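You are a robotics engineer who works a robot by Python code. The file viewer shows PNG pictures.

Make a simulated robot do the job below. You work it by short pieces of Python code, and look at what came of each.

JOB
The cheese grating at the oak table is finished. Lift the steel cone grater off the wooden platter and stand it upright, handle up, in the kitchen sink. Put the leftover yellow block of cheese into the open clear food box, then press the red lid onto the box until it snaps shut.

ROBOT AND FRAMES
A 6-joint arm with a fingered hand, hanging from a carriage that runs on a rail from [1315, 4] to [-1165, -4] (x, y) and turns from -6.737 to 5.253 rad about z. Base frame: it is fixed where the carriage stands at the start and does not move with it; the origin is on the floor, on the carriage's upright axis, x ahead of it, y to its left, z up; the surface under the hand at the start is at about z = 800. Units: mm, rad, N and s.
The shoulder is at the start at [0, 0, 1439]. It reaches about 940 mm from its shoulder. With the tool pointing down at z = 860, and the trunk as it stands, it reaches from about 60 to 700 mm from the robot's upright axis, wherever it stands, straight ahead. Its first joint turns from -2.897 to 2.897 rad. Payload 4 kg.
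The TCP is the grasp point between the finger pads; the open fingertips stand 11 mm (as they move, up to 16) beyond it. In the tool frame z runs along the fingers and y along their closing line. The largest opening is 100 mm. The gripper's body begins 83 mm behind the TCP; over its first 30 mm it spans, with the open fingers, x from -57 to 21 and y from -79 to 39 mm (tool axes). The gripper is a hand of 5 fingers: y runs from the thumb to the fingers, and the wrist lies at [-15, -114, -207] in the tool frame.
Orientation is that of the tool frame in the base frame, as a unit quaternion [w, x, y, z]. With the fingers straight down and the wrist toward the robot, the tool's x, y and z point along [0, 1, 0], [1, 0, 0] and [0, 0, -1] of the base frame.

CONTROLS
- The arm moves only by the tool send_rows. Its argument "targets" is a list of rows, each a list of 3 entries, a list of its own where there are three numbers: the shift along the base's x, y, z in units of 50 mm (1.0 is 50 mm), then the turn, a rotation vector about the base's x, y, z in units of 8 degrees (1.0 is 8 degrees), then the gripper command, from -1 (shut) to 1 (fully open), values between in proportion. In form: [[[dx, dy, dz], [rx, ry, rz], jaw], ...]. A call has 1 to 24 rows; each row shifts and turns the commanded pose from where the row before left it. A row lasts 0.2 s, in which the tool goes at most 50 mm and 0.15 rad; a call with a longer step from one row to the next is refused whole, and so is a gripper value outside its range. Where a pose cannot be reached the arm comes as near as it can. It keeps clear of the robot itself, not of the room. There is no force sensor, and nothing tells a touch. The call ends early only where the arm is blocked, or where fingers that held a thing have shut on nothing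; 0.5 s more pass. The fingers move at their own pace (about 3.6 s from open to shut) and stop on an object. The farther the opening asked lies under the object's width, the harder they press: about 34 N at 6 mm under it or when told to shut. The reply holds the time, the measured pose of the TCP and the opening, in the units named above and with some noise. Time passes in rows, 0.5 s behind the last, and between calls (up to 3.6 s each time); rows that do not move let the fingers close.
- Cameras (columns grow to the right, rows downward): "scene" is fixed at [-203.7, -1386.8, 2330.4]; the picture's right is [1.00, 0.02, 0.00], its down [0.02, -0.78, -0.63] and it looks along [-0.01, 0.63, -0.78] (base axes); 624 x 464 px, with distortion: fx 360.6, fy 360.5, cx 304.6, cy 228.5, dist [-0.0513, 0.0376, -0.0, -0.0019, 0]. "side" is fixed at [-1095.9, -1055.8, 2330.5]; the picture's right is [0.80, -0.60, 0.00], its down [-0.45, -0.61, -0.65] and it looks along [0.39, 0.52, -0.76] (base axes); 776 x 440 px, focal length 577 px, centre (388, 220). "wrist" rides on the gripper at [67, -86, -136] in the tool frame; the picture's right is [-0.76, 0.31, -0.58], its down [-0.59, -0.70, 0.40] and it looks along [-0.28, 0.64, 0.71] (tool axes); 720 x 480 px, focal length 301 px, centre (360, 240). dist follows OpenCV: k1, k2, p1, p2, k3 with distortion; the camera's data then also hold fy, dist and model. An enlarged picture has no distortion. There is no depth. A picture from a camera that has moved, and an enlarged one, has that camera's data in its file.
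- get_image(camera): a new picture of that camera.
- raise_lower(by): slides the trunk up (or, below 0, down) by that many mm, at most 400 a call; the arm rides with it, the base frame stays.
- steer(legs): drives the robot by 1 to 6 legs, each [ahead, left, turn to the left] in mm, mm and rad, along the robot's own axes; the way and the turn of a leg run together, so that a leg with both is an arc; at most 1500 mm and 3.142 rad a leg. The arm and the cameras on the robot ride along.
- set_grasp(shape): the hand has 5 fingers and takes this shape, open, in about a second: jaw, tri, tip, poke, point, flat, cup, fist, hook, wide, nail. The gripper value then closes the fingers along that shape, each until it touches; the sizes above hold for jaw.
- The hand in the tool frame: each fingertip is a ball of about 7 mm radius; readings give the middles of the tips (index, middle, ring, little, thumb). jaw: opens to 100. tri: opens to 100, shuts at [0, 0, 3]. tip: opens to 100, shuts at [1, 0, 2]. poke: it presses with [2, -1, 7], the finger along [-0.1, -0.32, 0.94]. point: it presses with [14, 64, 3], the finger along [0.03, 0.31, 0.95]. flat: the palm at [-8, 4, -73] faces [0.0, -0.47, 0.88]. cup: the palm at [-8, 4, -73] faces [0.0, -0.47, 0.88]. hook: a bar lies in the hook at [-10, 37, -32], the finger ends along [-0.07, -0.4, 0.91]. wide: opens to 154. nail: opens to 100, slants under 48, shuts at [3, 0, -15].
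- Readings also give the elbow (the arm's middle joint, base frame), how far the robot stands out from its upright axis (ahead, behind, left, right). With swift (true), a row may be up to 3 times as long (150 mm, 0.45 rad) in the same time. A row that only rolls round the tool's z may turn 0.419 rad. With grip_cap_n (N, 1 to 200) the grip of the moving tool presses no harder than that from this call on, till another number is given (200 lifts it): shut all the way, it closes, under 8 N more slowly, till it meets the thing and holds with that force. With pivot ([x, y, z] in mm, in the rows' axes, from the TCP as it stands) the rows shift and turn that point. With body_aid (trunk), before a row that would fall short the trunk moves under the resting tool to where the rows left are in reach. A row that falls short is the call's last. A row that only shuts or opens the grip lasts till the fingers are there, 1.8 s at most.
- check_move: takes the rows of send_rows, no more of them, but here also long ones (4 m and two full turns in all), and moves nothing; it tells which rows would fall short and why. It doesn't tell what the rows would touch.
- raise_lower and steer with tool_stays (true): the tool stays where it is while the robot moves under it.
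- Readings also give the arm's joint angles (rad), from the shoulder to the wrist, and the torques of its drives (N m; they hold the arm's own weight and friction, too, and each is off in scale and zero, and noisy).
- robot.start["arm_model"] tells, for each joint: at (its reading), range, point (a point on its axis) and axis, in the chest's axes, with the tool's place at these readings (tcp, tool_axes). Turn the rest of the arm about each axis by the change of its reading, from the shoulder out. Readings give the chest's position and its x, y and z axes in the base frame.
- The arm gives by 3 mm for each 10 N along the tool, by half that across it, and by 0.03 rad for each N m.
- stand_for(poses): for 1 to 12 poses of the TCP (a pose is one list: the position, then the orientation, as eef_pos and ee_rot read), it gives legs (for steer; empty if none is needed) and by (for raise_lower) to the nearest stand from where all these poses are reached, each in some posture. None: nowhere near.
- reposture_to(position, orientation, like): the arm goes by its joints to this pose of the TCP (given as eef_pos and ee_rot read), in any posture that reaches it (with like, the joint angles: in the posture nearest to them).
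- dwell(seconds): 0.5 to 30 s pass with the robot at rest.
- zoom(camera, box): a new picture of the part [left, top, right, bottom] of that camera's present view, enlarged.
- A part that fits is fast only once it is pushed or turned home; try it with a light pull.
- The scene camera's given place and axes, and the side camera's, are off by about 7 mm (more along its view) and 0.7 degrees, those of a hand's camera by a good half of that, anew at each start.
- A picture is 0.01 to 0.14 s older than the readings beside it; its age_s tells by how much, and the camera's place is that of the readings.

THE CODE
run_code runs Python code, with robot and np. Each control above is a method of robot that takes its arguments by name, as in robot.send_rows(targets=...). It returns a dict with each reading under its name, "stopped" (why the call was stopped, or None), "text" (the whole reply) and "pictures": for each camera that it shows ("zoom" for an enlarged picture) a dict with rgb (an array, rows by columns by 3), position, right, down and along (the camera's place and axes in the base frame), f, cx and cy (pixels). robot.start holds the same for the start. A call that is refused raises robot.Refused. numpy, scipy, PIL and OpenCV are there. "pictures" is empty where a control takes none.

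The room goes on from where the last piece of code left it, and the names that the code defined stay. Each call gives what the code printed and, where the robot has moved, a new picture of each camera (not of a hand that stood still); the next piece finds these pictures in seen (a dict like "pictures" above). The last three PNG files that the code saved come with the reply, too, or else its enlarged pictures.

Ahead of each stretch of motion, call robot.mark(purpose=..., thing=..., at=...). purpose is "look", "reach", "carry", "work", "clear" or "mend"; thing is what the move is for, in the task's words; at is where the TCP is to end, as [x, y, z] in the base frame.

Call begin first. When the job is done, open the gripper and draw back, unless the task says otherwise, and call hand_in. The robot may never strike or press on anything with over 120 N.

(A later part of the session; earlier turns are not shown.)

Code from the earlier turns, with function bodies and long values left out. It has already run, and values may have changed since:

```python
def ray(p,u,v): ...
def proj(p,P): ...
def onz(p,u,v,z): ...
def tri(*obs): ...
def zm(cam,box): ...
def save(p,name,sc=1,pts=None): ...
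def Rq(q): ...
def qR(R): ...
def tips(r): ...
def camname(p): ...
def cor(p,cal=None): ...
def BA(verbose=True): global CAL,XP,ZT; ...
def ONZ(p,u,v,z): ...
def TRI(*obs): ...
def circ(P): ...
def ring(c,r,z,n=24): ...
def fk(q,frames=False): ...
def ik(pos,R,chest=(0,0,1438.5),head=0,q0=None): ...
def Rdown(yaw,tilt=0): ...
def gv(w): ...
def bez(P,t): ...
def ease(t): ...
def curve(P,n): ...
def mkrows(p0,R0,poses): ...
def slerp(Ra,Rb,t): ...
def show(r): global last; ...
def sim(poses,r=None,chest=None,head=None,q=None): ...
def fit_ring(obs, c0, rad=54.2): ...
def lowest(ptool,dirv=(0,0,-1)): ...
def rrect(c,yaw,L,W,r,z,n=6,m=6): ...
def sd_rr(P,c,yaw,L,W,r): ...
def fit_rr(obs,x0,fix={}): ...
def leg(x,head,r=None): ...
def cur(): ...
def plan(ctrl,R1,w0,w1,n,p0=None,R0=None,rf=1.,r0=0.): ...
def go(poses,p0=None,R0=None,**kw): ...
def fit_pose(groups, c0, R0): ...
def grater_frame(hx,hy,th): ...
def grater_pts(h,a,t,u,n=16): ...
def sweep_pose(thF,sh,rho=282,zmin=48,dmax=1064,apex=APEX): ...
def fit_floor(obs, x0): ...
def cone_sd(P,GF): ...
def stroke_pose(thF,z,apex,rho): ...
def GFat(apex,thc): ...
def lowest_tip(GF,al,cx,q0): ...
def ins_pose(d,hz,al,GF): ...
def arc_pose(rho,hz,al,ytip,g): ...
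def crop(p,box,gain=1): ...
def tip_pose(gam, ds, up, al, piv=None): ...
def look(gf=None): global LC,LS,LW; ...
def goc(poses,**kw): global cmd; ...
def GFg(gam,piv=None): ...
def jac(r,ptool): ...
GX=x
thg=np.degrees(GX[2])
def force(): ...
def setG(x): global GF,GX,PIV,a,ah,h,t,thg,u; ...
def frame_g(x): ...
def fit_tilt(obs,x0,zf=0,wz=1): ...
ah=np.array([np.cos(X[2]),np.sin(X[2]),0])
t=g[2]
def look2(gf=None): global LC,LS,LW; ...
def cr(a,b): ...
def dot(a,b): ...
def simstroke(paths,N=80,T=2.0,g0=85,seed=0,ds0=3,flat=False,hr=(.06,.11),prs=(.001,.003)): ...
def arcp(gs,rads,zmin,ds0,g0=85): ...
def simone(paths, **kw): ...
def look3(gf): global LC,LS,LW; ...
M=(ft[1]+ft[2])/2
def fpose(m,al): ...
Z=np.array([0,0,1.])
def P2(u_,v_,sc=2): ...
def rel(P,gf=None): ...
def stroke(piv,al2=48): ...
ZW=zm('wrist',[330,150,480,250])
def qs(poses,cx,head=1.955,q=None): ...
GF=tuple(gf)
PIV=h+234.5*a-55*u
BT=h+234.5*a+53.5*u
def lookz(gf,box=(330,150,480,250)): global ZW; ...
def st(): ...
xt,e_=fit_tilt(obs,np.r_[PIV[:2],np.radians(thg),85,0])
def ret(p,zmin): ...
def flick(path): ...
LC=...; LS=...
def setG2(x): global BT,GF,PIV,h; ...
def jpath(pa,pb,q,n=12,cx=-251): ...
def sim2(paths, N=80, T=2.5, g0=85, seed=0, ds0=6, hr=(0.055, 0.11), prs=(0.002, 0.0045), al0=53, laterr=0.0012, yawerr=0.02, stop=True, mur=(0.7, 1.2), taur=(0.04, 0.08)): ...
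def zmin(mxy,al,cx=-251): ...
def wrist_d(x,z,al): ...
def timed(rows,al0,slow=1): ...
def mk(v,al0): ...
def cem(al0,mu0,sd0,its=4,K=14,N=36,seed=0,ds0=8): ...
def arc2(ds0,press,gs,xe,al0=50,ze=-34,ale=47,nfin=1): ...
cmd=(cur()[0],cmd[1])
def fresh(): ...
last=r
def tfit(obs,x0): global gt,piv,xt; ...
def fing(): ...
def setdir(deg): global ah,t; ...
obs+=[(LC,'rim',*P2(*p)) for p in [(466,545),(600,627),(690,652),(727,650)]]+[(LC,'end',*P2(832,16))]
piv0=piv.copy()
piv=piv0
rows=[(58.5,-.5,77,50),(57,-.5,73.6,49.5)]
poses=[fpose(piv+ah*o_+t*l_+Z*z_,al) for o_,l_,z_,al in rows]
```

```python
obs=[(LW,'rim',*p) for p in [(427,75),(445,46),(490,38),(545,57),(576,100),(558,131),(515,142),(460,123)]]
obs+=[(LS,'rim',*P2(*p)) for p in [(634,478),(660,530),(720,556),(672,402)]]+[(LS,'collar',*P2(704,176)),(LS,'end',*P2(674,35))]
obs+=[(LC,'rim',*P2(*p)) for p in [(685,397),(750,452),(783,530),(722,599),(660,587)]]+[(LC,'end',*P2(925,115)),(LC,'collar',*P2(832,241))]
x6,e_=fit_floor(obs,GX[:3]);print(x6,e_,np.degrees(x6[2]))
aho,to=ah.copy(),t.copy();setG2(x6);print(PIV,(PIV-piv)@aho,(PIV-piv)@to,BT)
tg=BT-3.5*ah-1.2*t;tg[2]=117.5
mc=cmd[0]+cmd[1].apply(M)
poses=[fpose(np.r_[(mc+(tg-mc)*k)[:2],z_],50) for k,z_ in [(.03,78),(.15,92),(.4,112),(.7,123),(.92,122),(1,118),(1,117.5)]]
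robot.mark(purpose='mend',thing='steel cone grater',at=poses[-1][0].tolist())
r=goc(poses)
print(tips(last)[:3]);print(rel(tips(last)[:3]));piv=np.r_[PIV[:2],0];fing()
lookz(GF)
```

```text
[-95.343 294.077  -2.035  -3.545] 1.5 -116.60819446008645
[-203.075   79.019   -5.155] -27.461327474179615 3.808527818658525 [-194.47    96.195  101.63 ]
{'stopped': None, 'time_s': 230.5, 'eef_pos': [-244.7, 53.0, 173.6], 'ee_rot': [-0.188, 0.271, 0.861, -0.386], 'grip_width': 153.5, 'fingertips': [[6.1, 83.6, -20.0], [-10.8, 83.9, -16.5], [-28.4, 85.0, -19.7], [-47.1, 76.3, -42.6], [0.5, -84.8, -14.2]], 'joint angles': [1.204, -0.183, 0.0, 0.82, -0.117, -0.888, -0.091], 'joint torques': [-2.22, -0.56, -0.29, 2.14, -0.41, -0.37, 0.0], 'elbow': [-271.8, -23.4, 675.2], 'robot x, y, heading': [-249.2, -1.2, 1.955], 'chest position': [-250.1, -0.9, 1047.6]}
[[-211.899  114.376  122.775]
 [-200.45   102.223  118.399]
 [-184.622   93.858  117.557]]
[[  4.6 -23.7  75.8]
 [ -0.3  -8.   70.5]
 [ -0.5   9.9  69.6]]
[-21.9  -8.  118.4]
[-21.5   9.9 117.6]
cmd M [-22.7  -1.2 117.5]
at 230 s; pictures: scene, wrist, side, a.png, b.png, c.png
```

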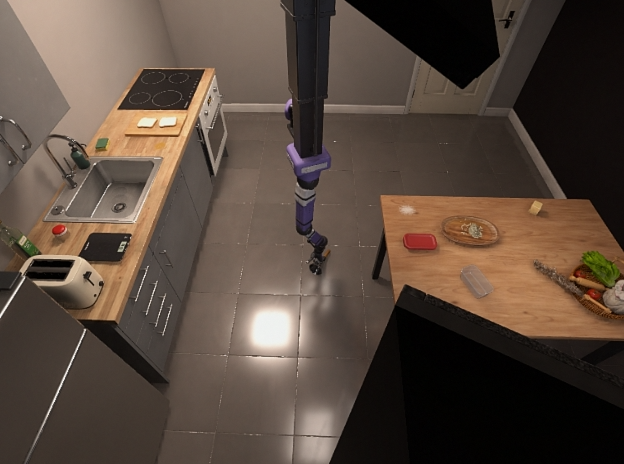

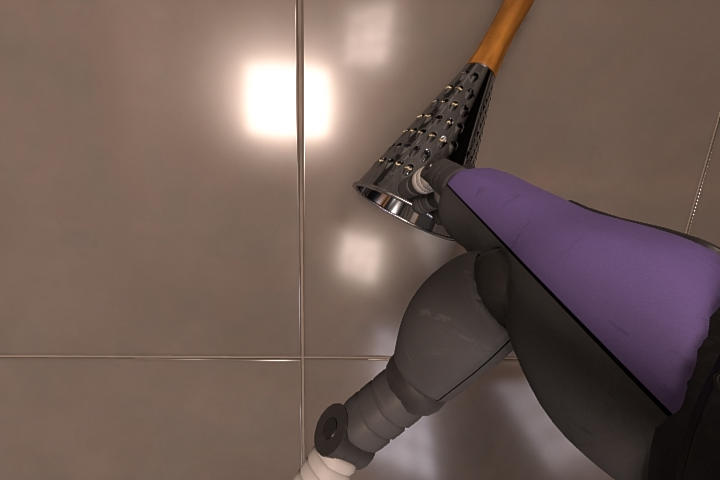

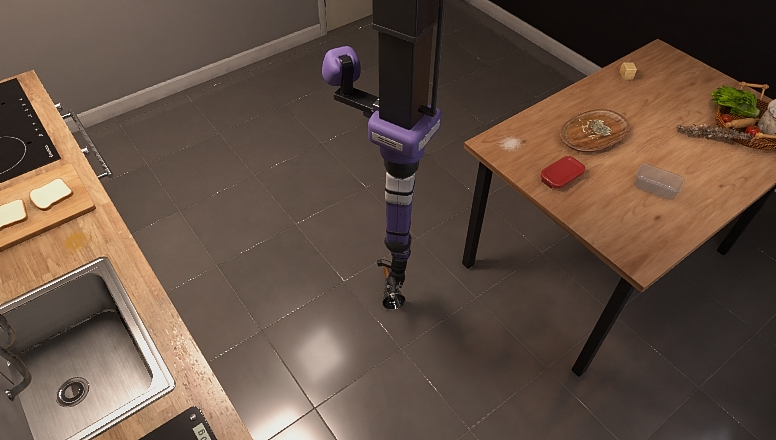

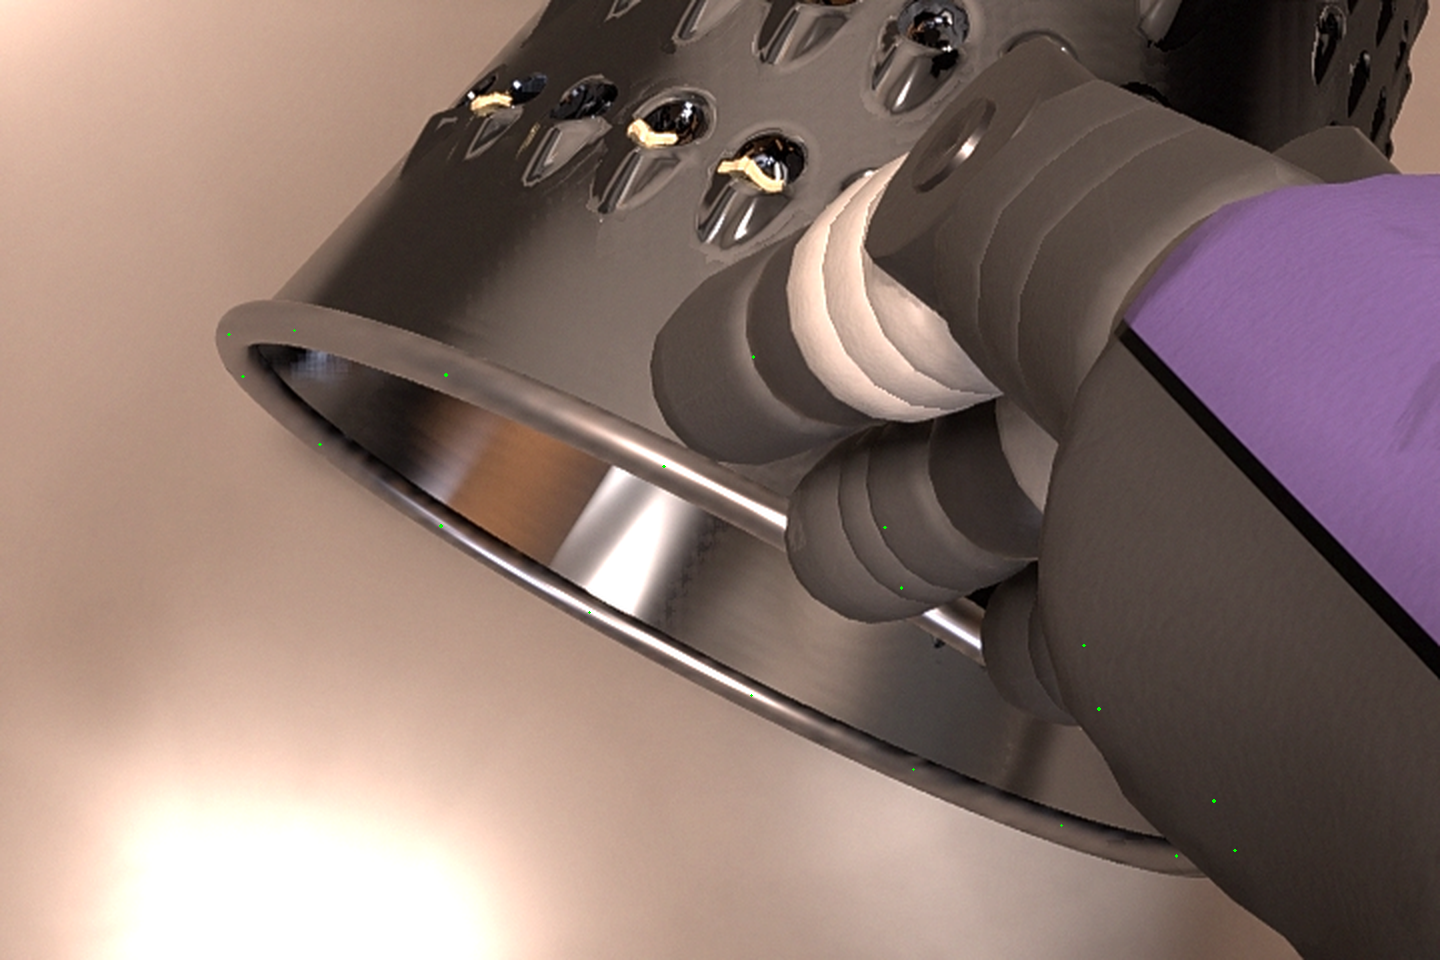

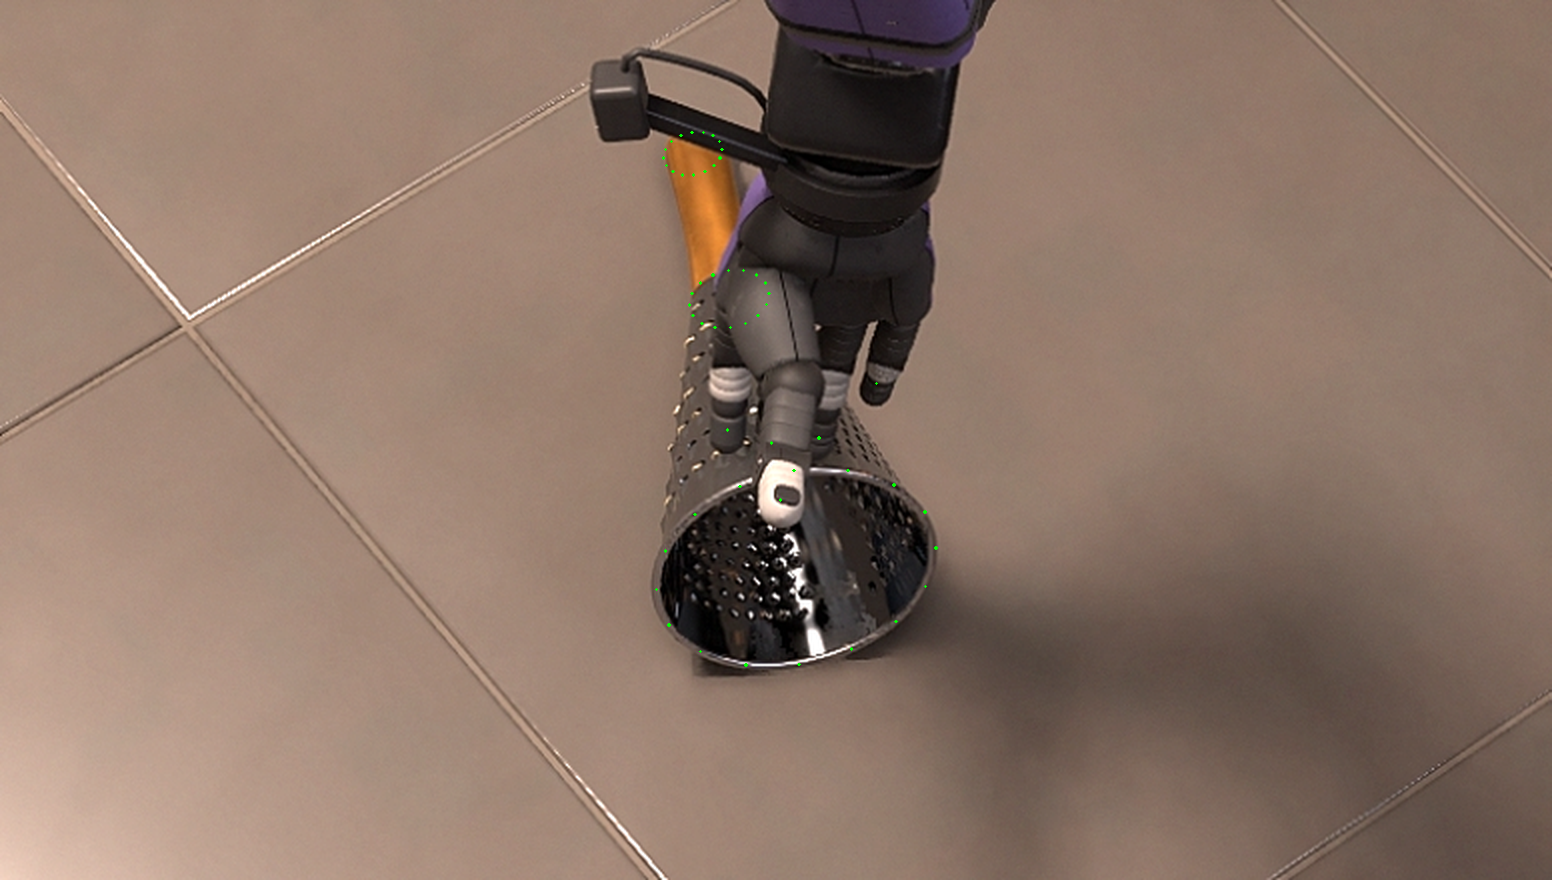

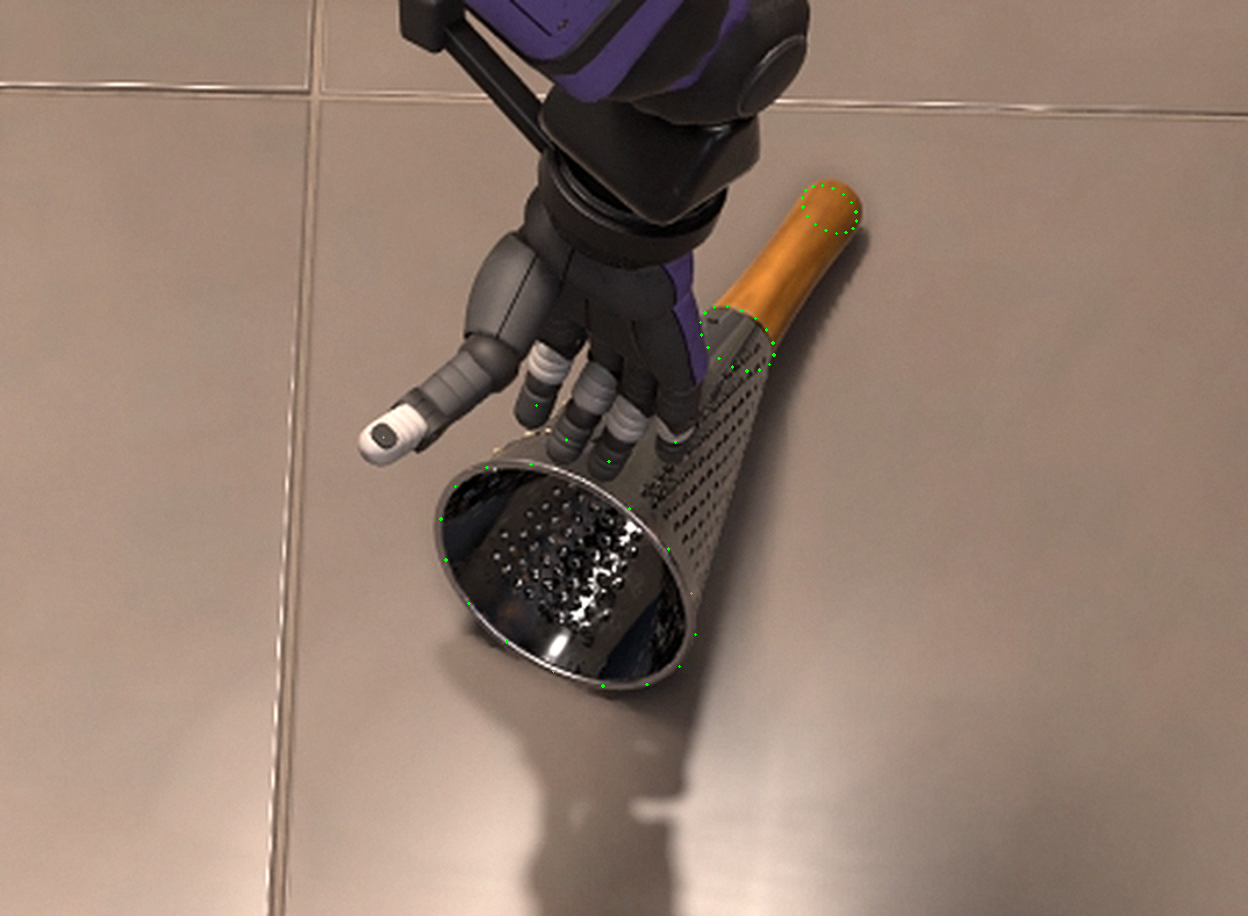

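```python
rows=[(-24,-2,111.5),(-24,-2.8,107),(-23,-3.6,103.6),(-20,-3.8,103.2),(-16,-3.8,103.2),(-12,-3.8,103.2),(-8,-3.8,103.3),(-4,-3.8,103.5),(0,-3.8,103.9)]
poses=[fpose(piv+ah*o_+t*l_+Z*z_,50) for o_,l_,z_ in rows]
robot.mark(purpose='mend',thing='steel cone grater',at=poses[-1][0].tolist())
r=goc(poses);force();fing()
lookz(frame_g(np.r_[piv[:2],np.radians(thg),90,-2.3]))
```

```text
{'stopped': None, 'time_s': 232.8, 'eef_pos': [-254.9, 41.5, 161.3], 'ee_rot': [-0.18, 0.27, 0.871, -0.369], 'grip_width': 153.6, 'fingertips': [[6.1, 83.6, -20.0], [-11.8, 83.9, -16.1], [-27.0, 83.6, -19.7], [-47.1, 76.3, -42.6], [0.5, -84.8, -14.2]], 'joint angles': [1.23, -0.204, 0.0, 0.777, -0.103, -0.785, -0.14], 'joint torques': [-2.38, -4.74, -0.01, -1.09, 0.35, -1.12, 0.05], 'elbow': [-281.0, -30.1, 676.6], 'robot x, y, heading': [-249.2, -1.2, 1.955], 'chest position': [-251.5, -0.1, 1046.3]}
force out 4.9 lat 0.3 down 3.7
[ -8.9 -11.1 108.5]
[ -8.5   4.5 109.4]
cmd M [  0.   -3.8 103.9]
at 233 s; pictures: scene, wrist, side, a.png, b.png, c.png
```

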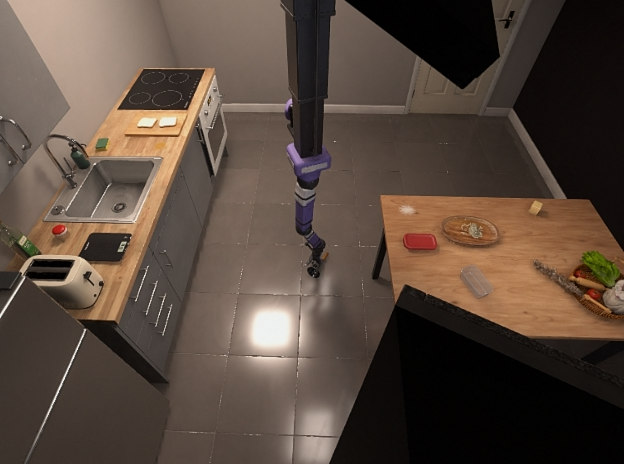

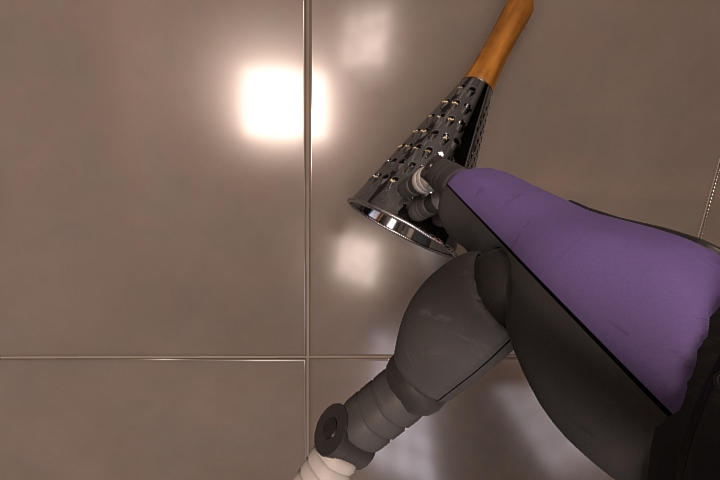

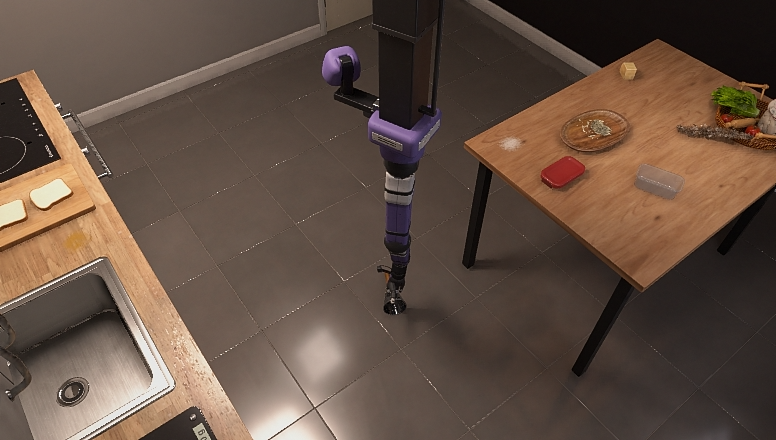

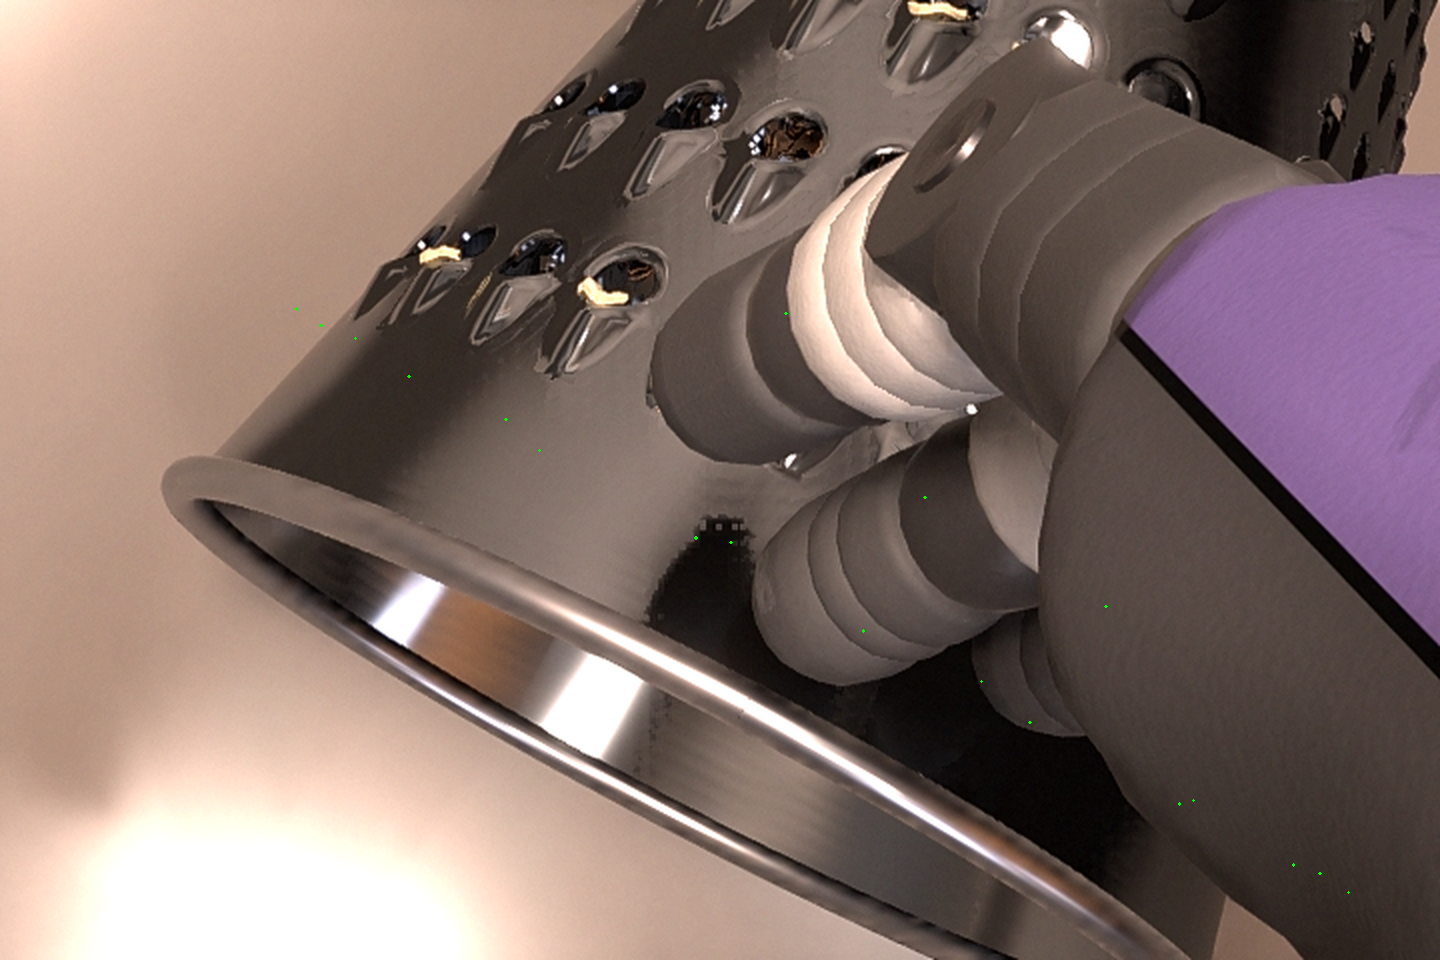

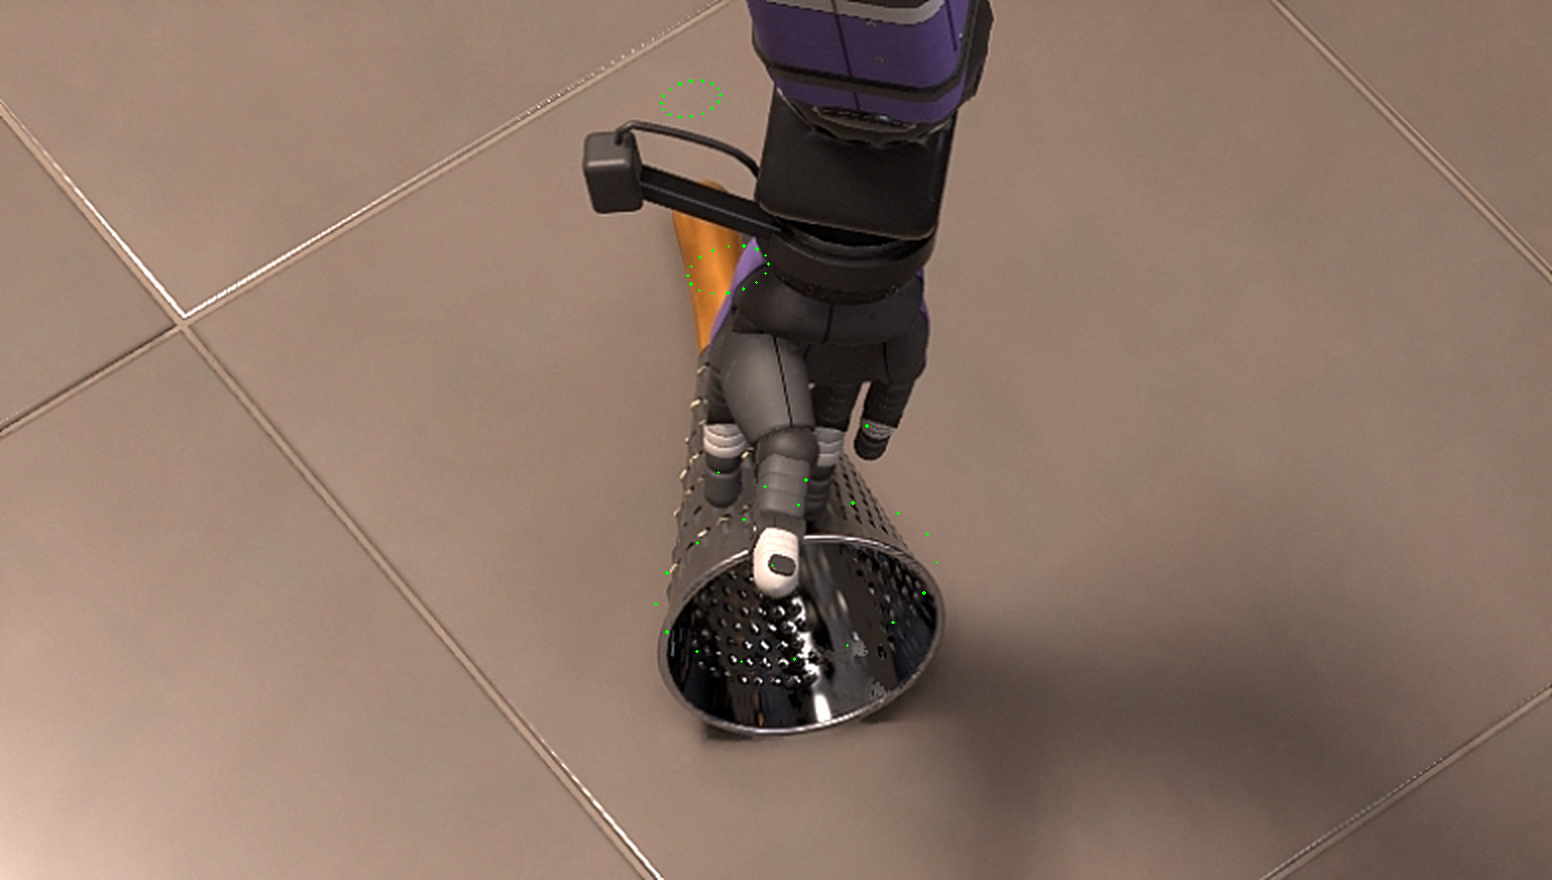

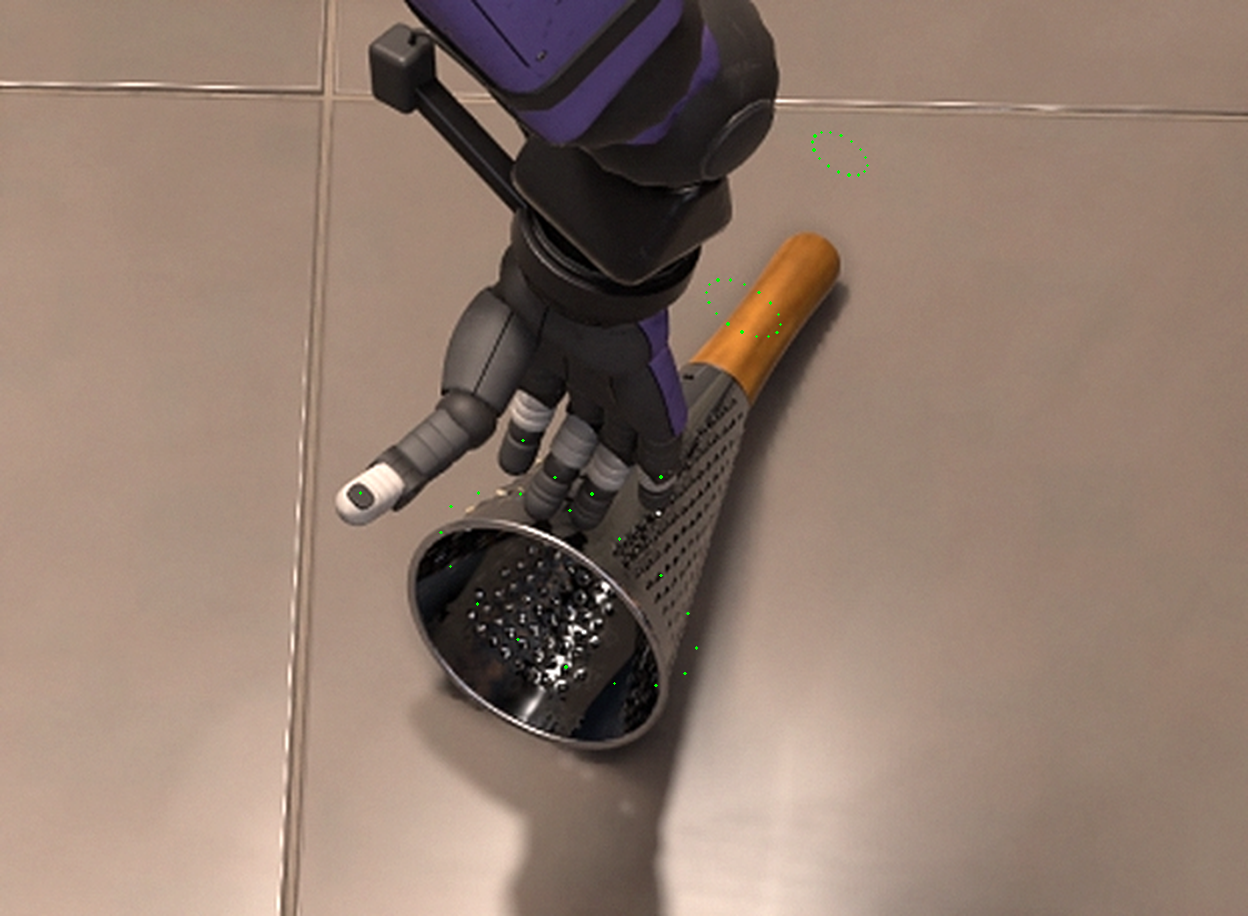

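```python
rows=[(1,-3,101.0),(6,-3,100.8),(12,-3,101.0)]
poses=[fpose(piv+ah*o_+t*l_+Z*z_,50) for o_,l_,z_ in rows]
robot.mark(purpose='mend',thing='steel cone grater',at=poses[-1][0].tolist())
r=goc(poses);force();fing()
lookz(frame_g(np.r_[piv[:2]+28*ah[:2],np.radians(thg),100,-2.3]))
```

```text
{'stopped': None, 'time_s': 234.6, 'eef_pos': [-258.0, 30.1, 159.3], 'ee_rot': [-0.18, 0.27, 0.871, -0.368], 'grip_width': 153.6, 'fingertips': [[6.1, 83.6, -20.0], [-9.5, 89.1, -19.0], [-26.6, 84.4, -20.4], [-47.1, 76.3, -42.6], [0.5, -84.8, -14.2]], 'joint angles': [1.278, -0.216, 0.0, 0.771, -0.087, -0.768, -0.201], 'joint torques': [-1.2, -6.37, 0.22, -1.73, 0.52, -0.99, 0.1], 'elbow': [-285.2, -25.9, 677.1], 'robot x, y, heading': [-249.2, -1.2, 1.955], 'chest position': [-251.5, 0.1, 1046.4]}
force out 6.9 lat 1.0 down 3.8
[ -3.4 -10.2 105. ]
[  1.9   6.6 107.4]
cmd M [ 12.  -3. 101.]
at 235 s; pictures: scene, wrist, side, a.png, b.png, c.png
```

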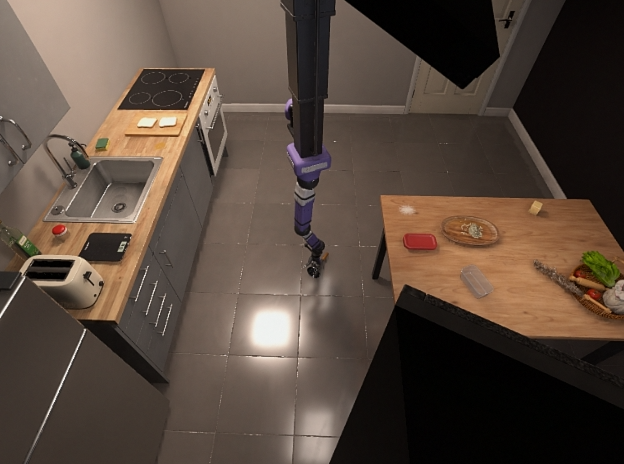

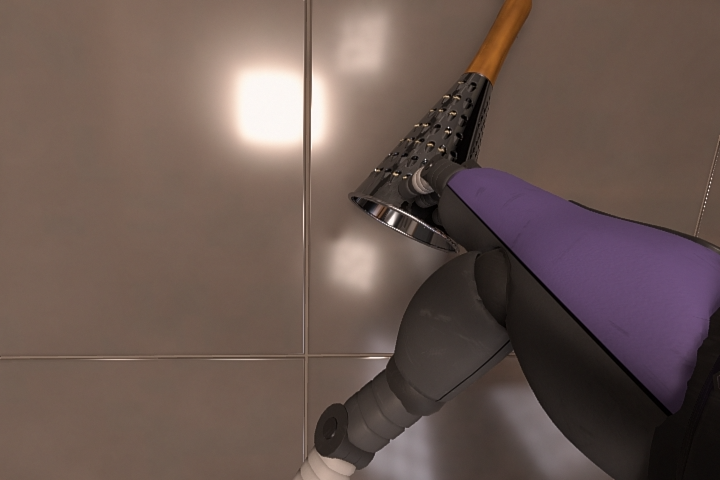

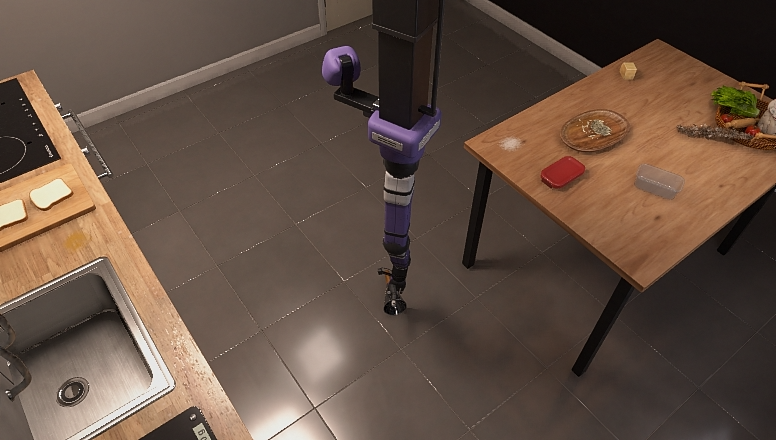

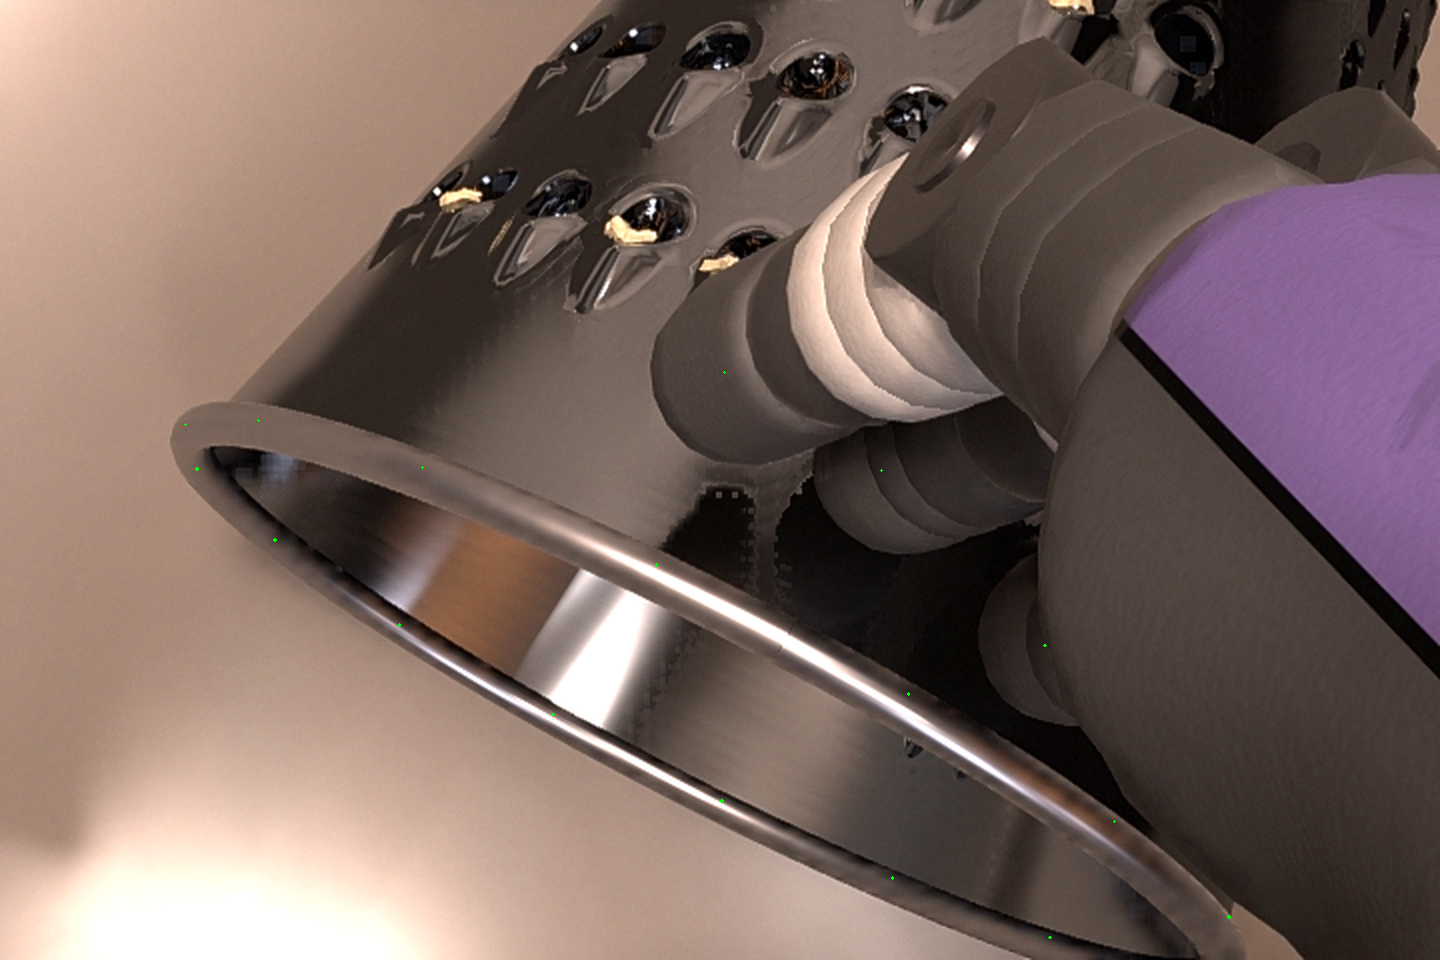

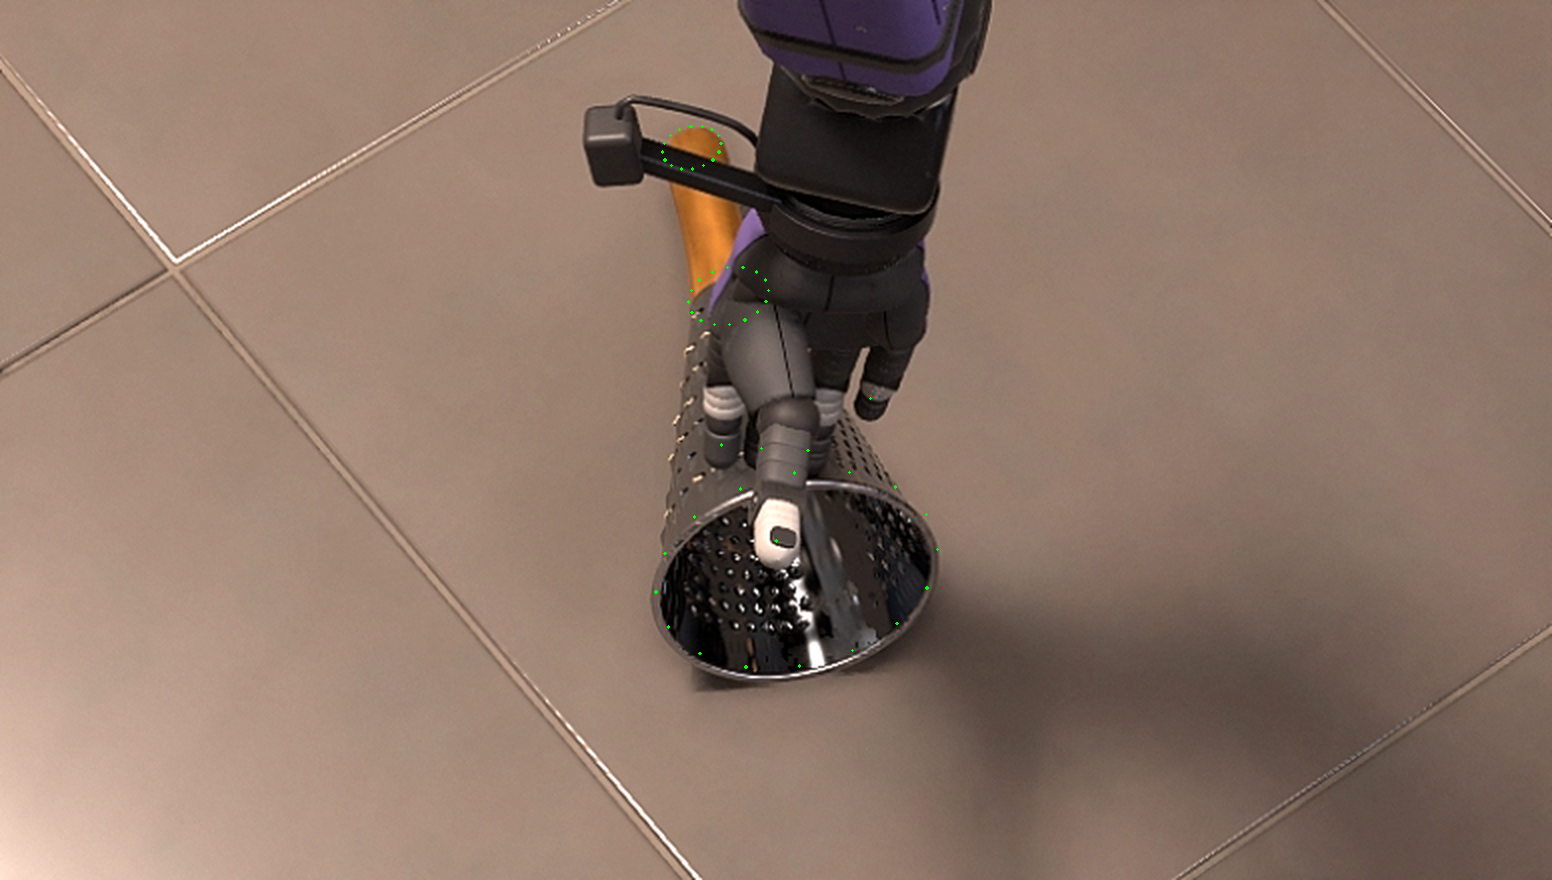

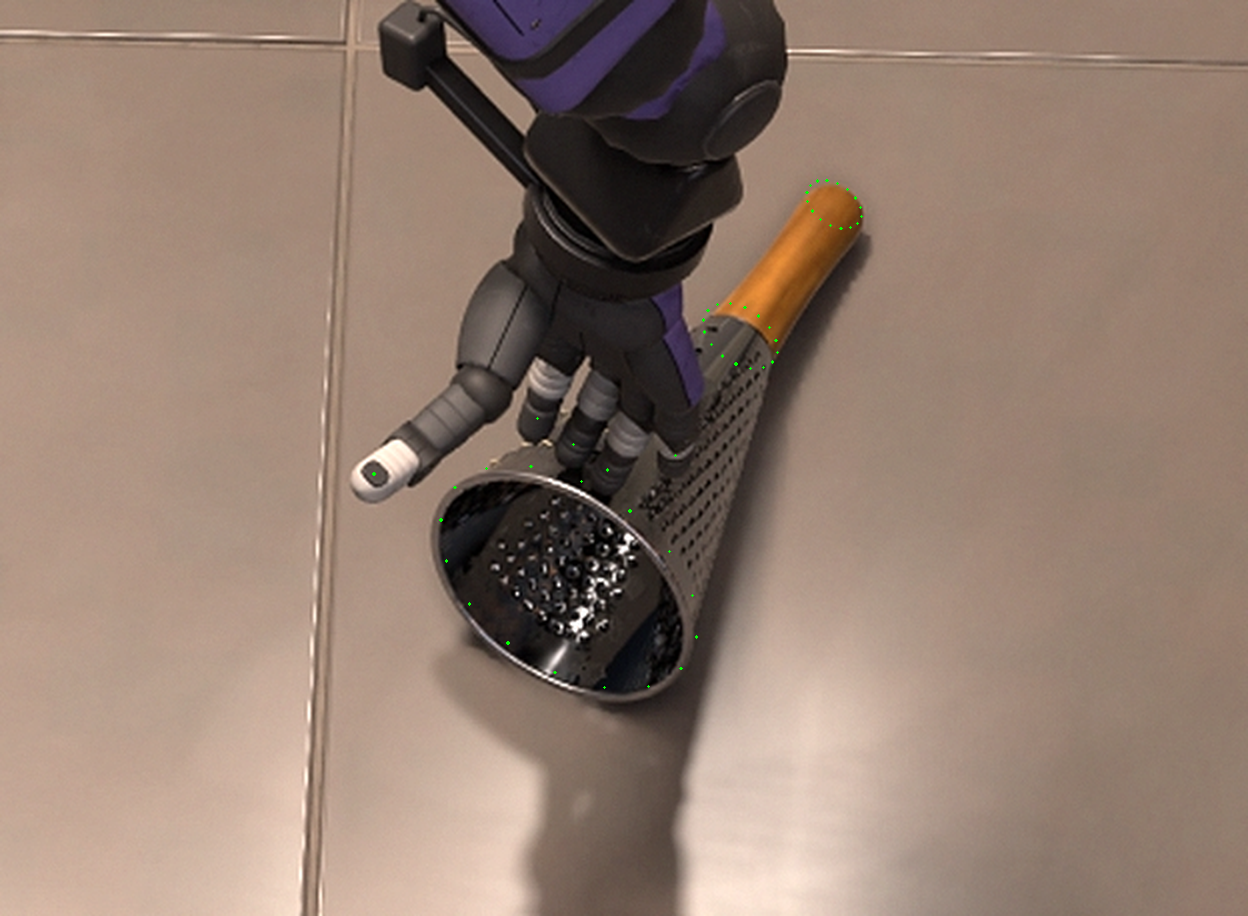

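```python
rows=[(16,-3.2,101.0),(21,-3.4,101.4),(25,-3.4,102.4)]
poses=[fpose(piv+ah*o_+t*l_+Z*z_,50) for o_,l_,z_ in rows]
robot.mark(purpose='mend',thing='steel cone grater',at=poses[-1][0].tolist())
r=goc(poses);force();fing()
lookz(frame_g(np.r_[piv[:2]+29*ah[:2],np.radians(thg),86,-2.3]))
```

```text
{'stopped': None, 'time_s': 235.7, 'eef_pos': [-266.4, 13.4, 158.5], 'ee_rot': [-0.185, 0.27, 0.866, -0.379], 'grip_width': 152.5, 'fingertips': [[6.1, 83.6, -20.0], [-13.5, 80.9, -13.4], [-27.6, 84.3, -20.3], [-47.1, 76.3, -42.6], [0.5, -84.8, -14.2]], 'joint angles': [1.323, -0.232, 0.0, 0.771, -0.066, -0.782, -0.251], 'joint torques': [-2.67, -2.85, -0.36, 0.28, -0.03, -0.62, 0.04], 'elbow': [-291.4, -30.0, 678.1], 'robot x, y, heading': [-249.2, -1.2, 1.955], 'chest position': [-251.1, 0.1, 1046.6]}
force out 2.8 lat -0.3 down 0.9
[ 26.9  -8.  104.4]
[ 22.3   7.4 104.7]
cmd M [ 25.   -3.4 102.4]
at 236 s; pictures: scene, wrist, side, a.png, b.png, c.png
```

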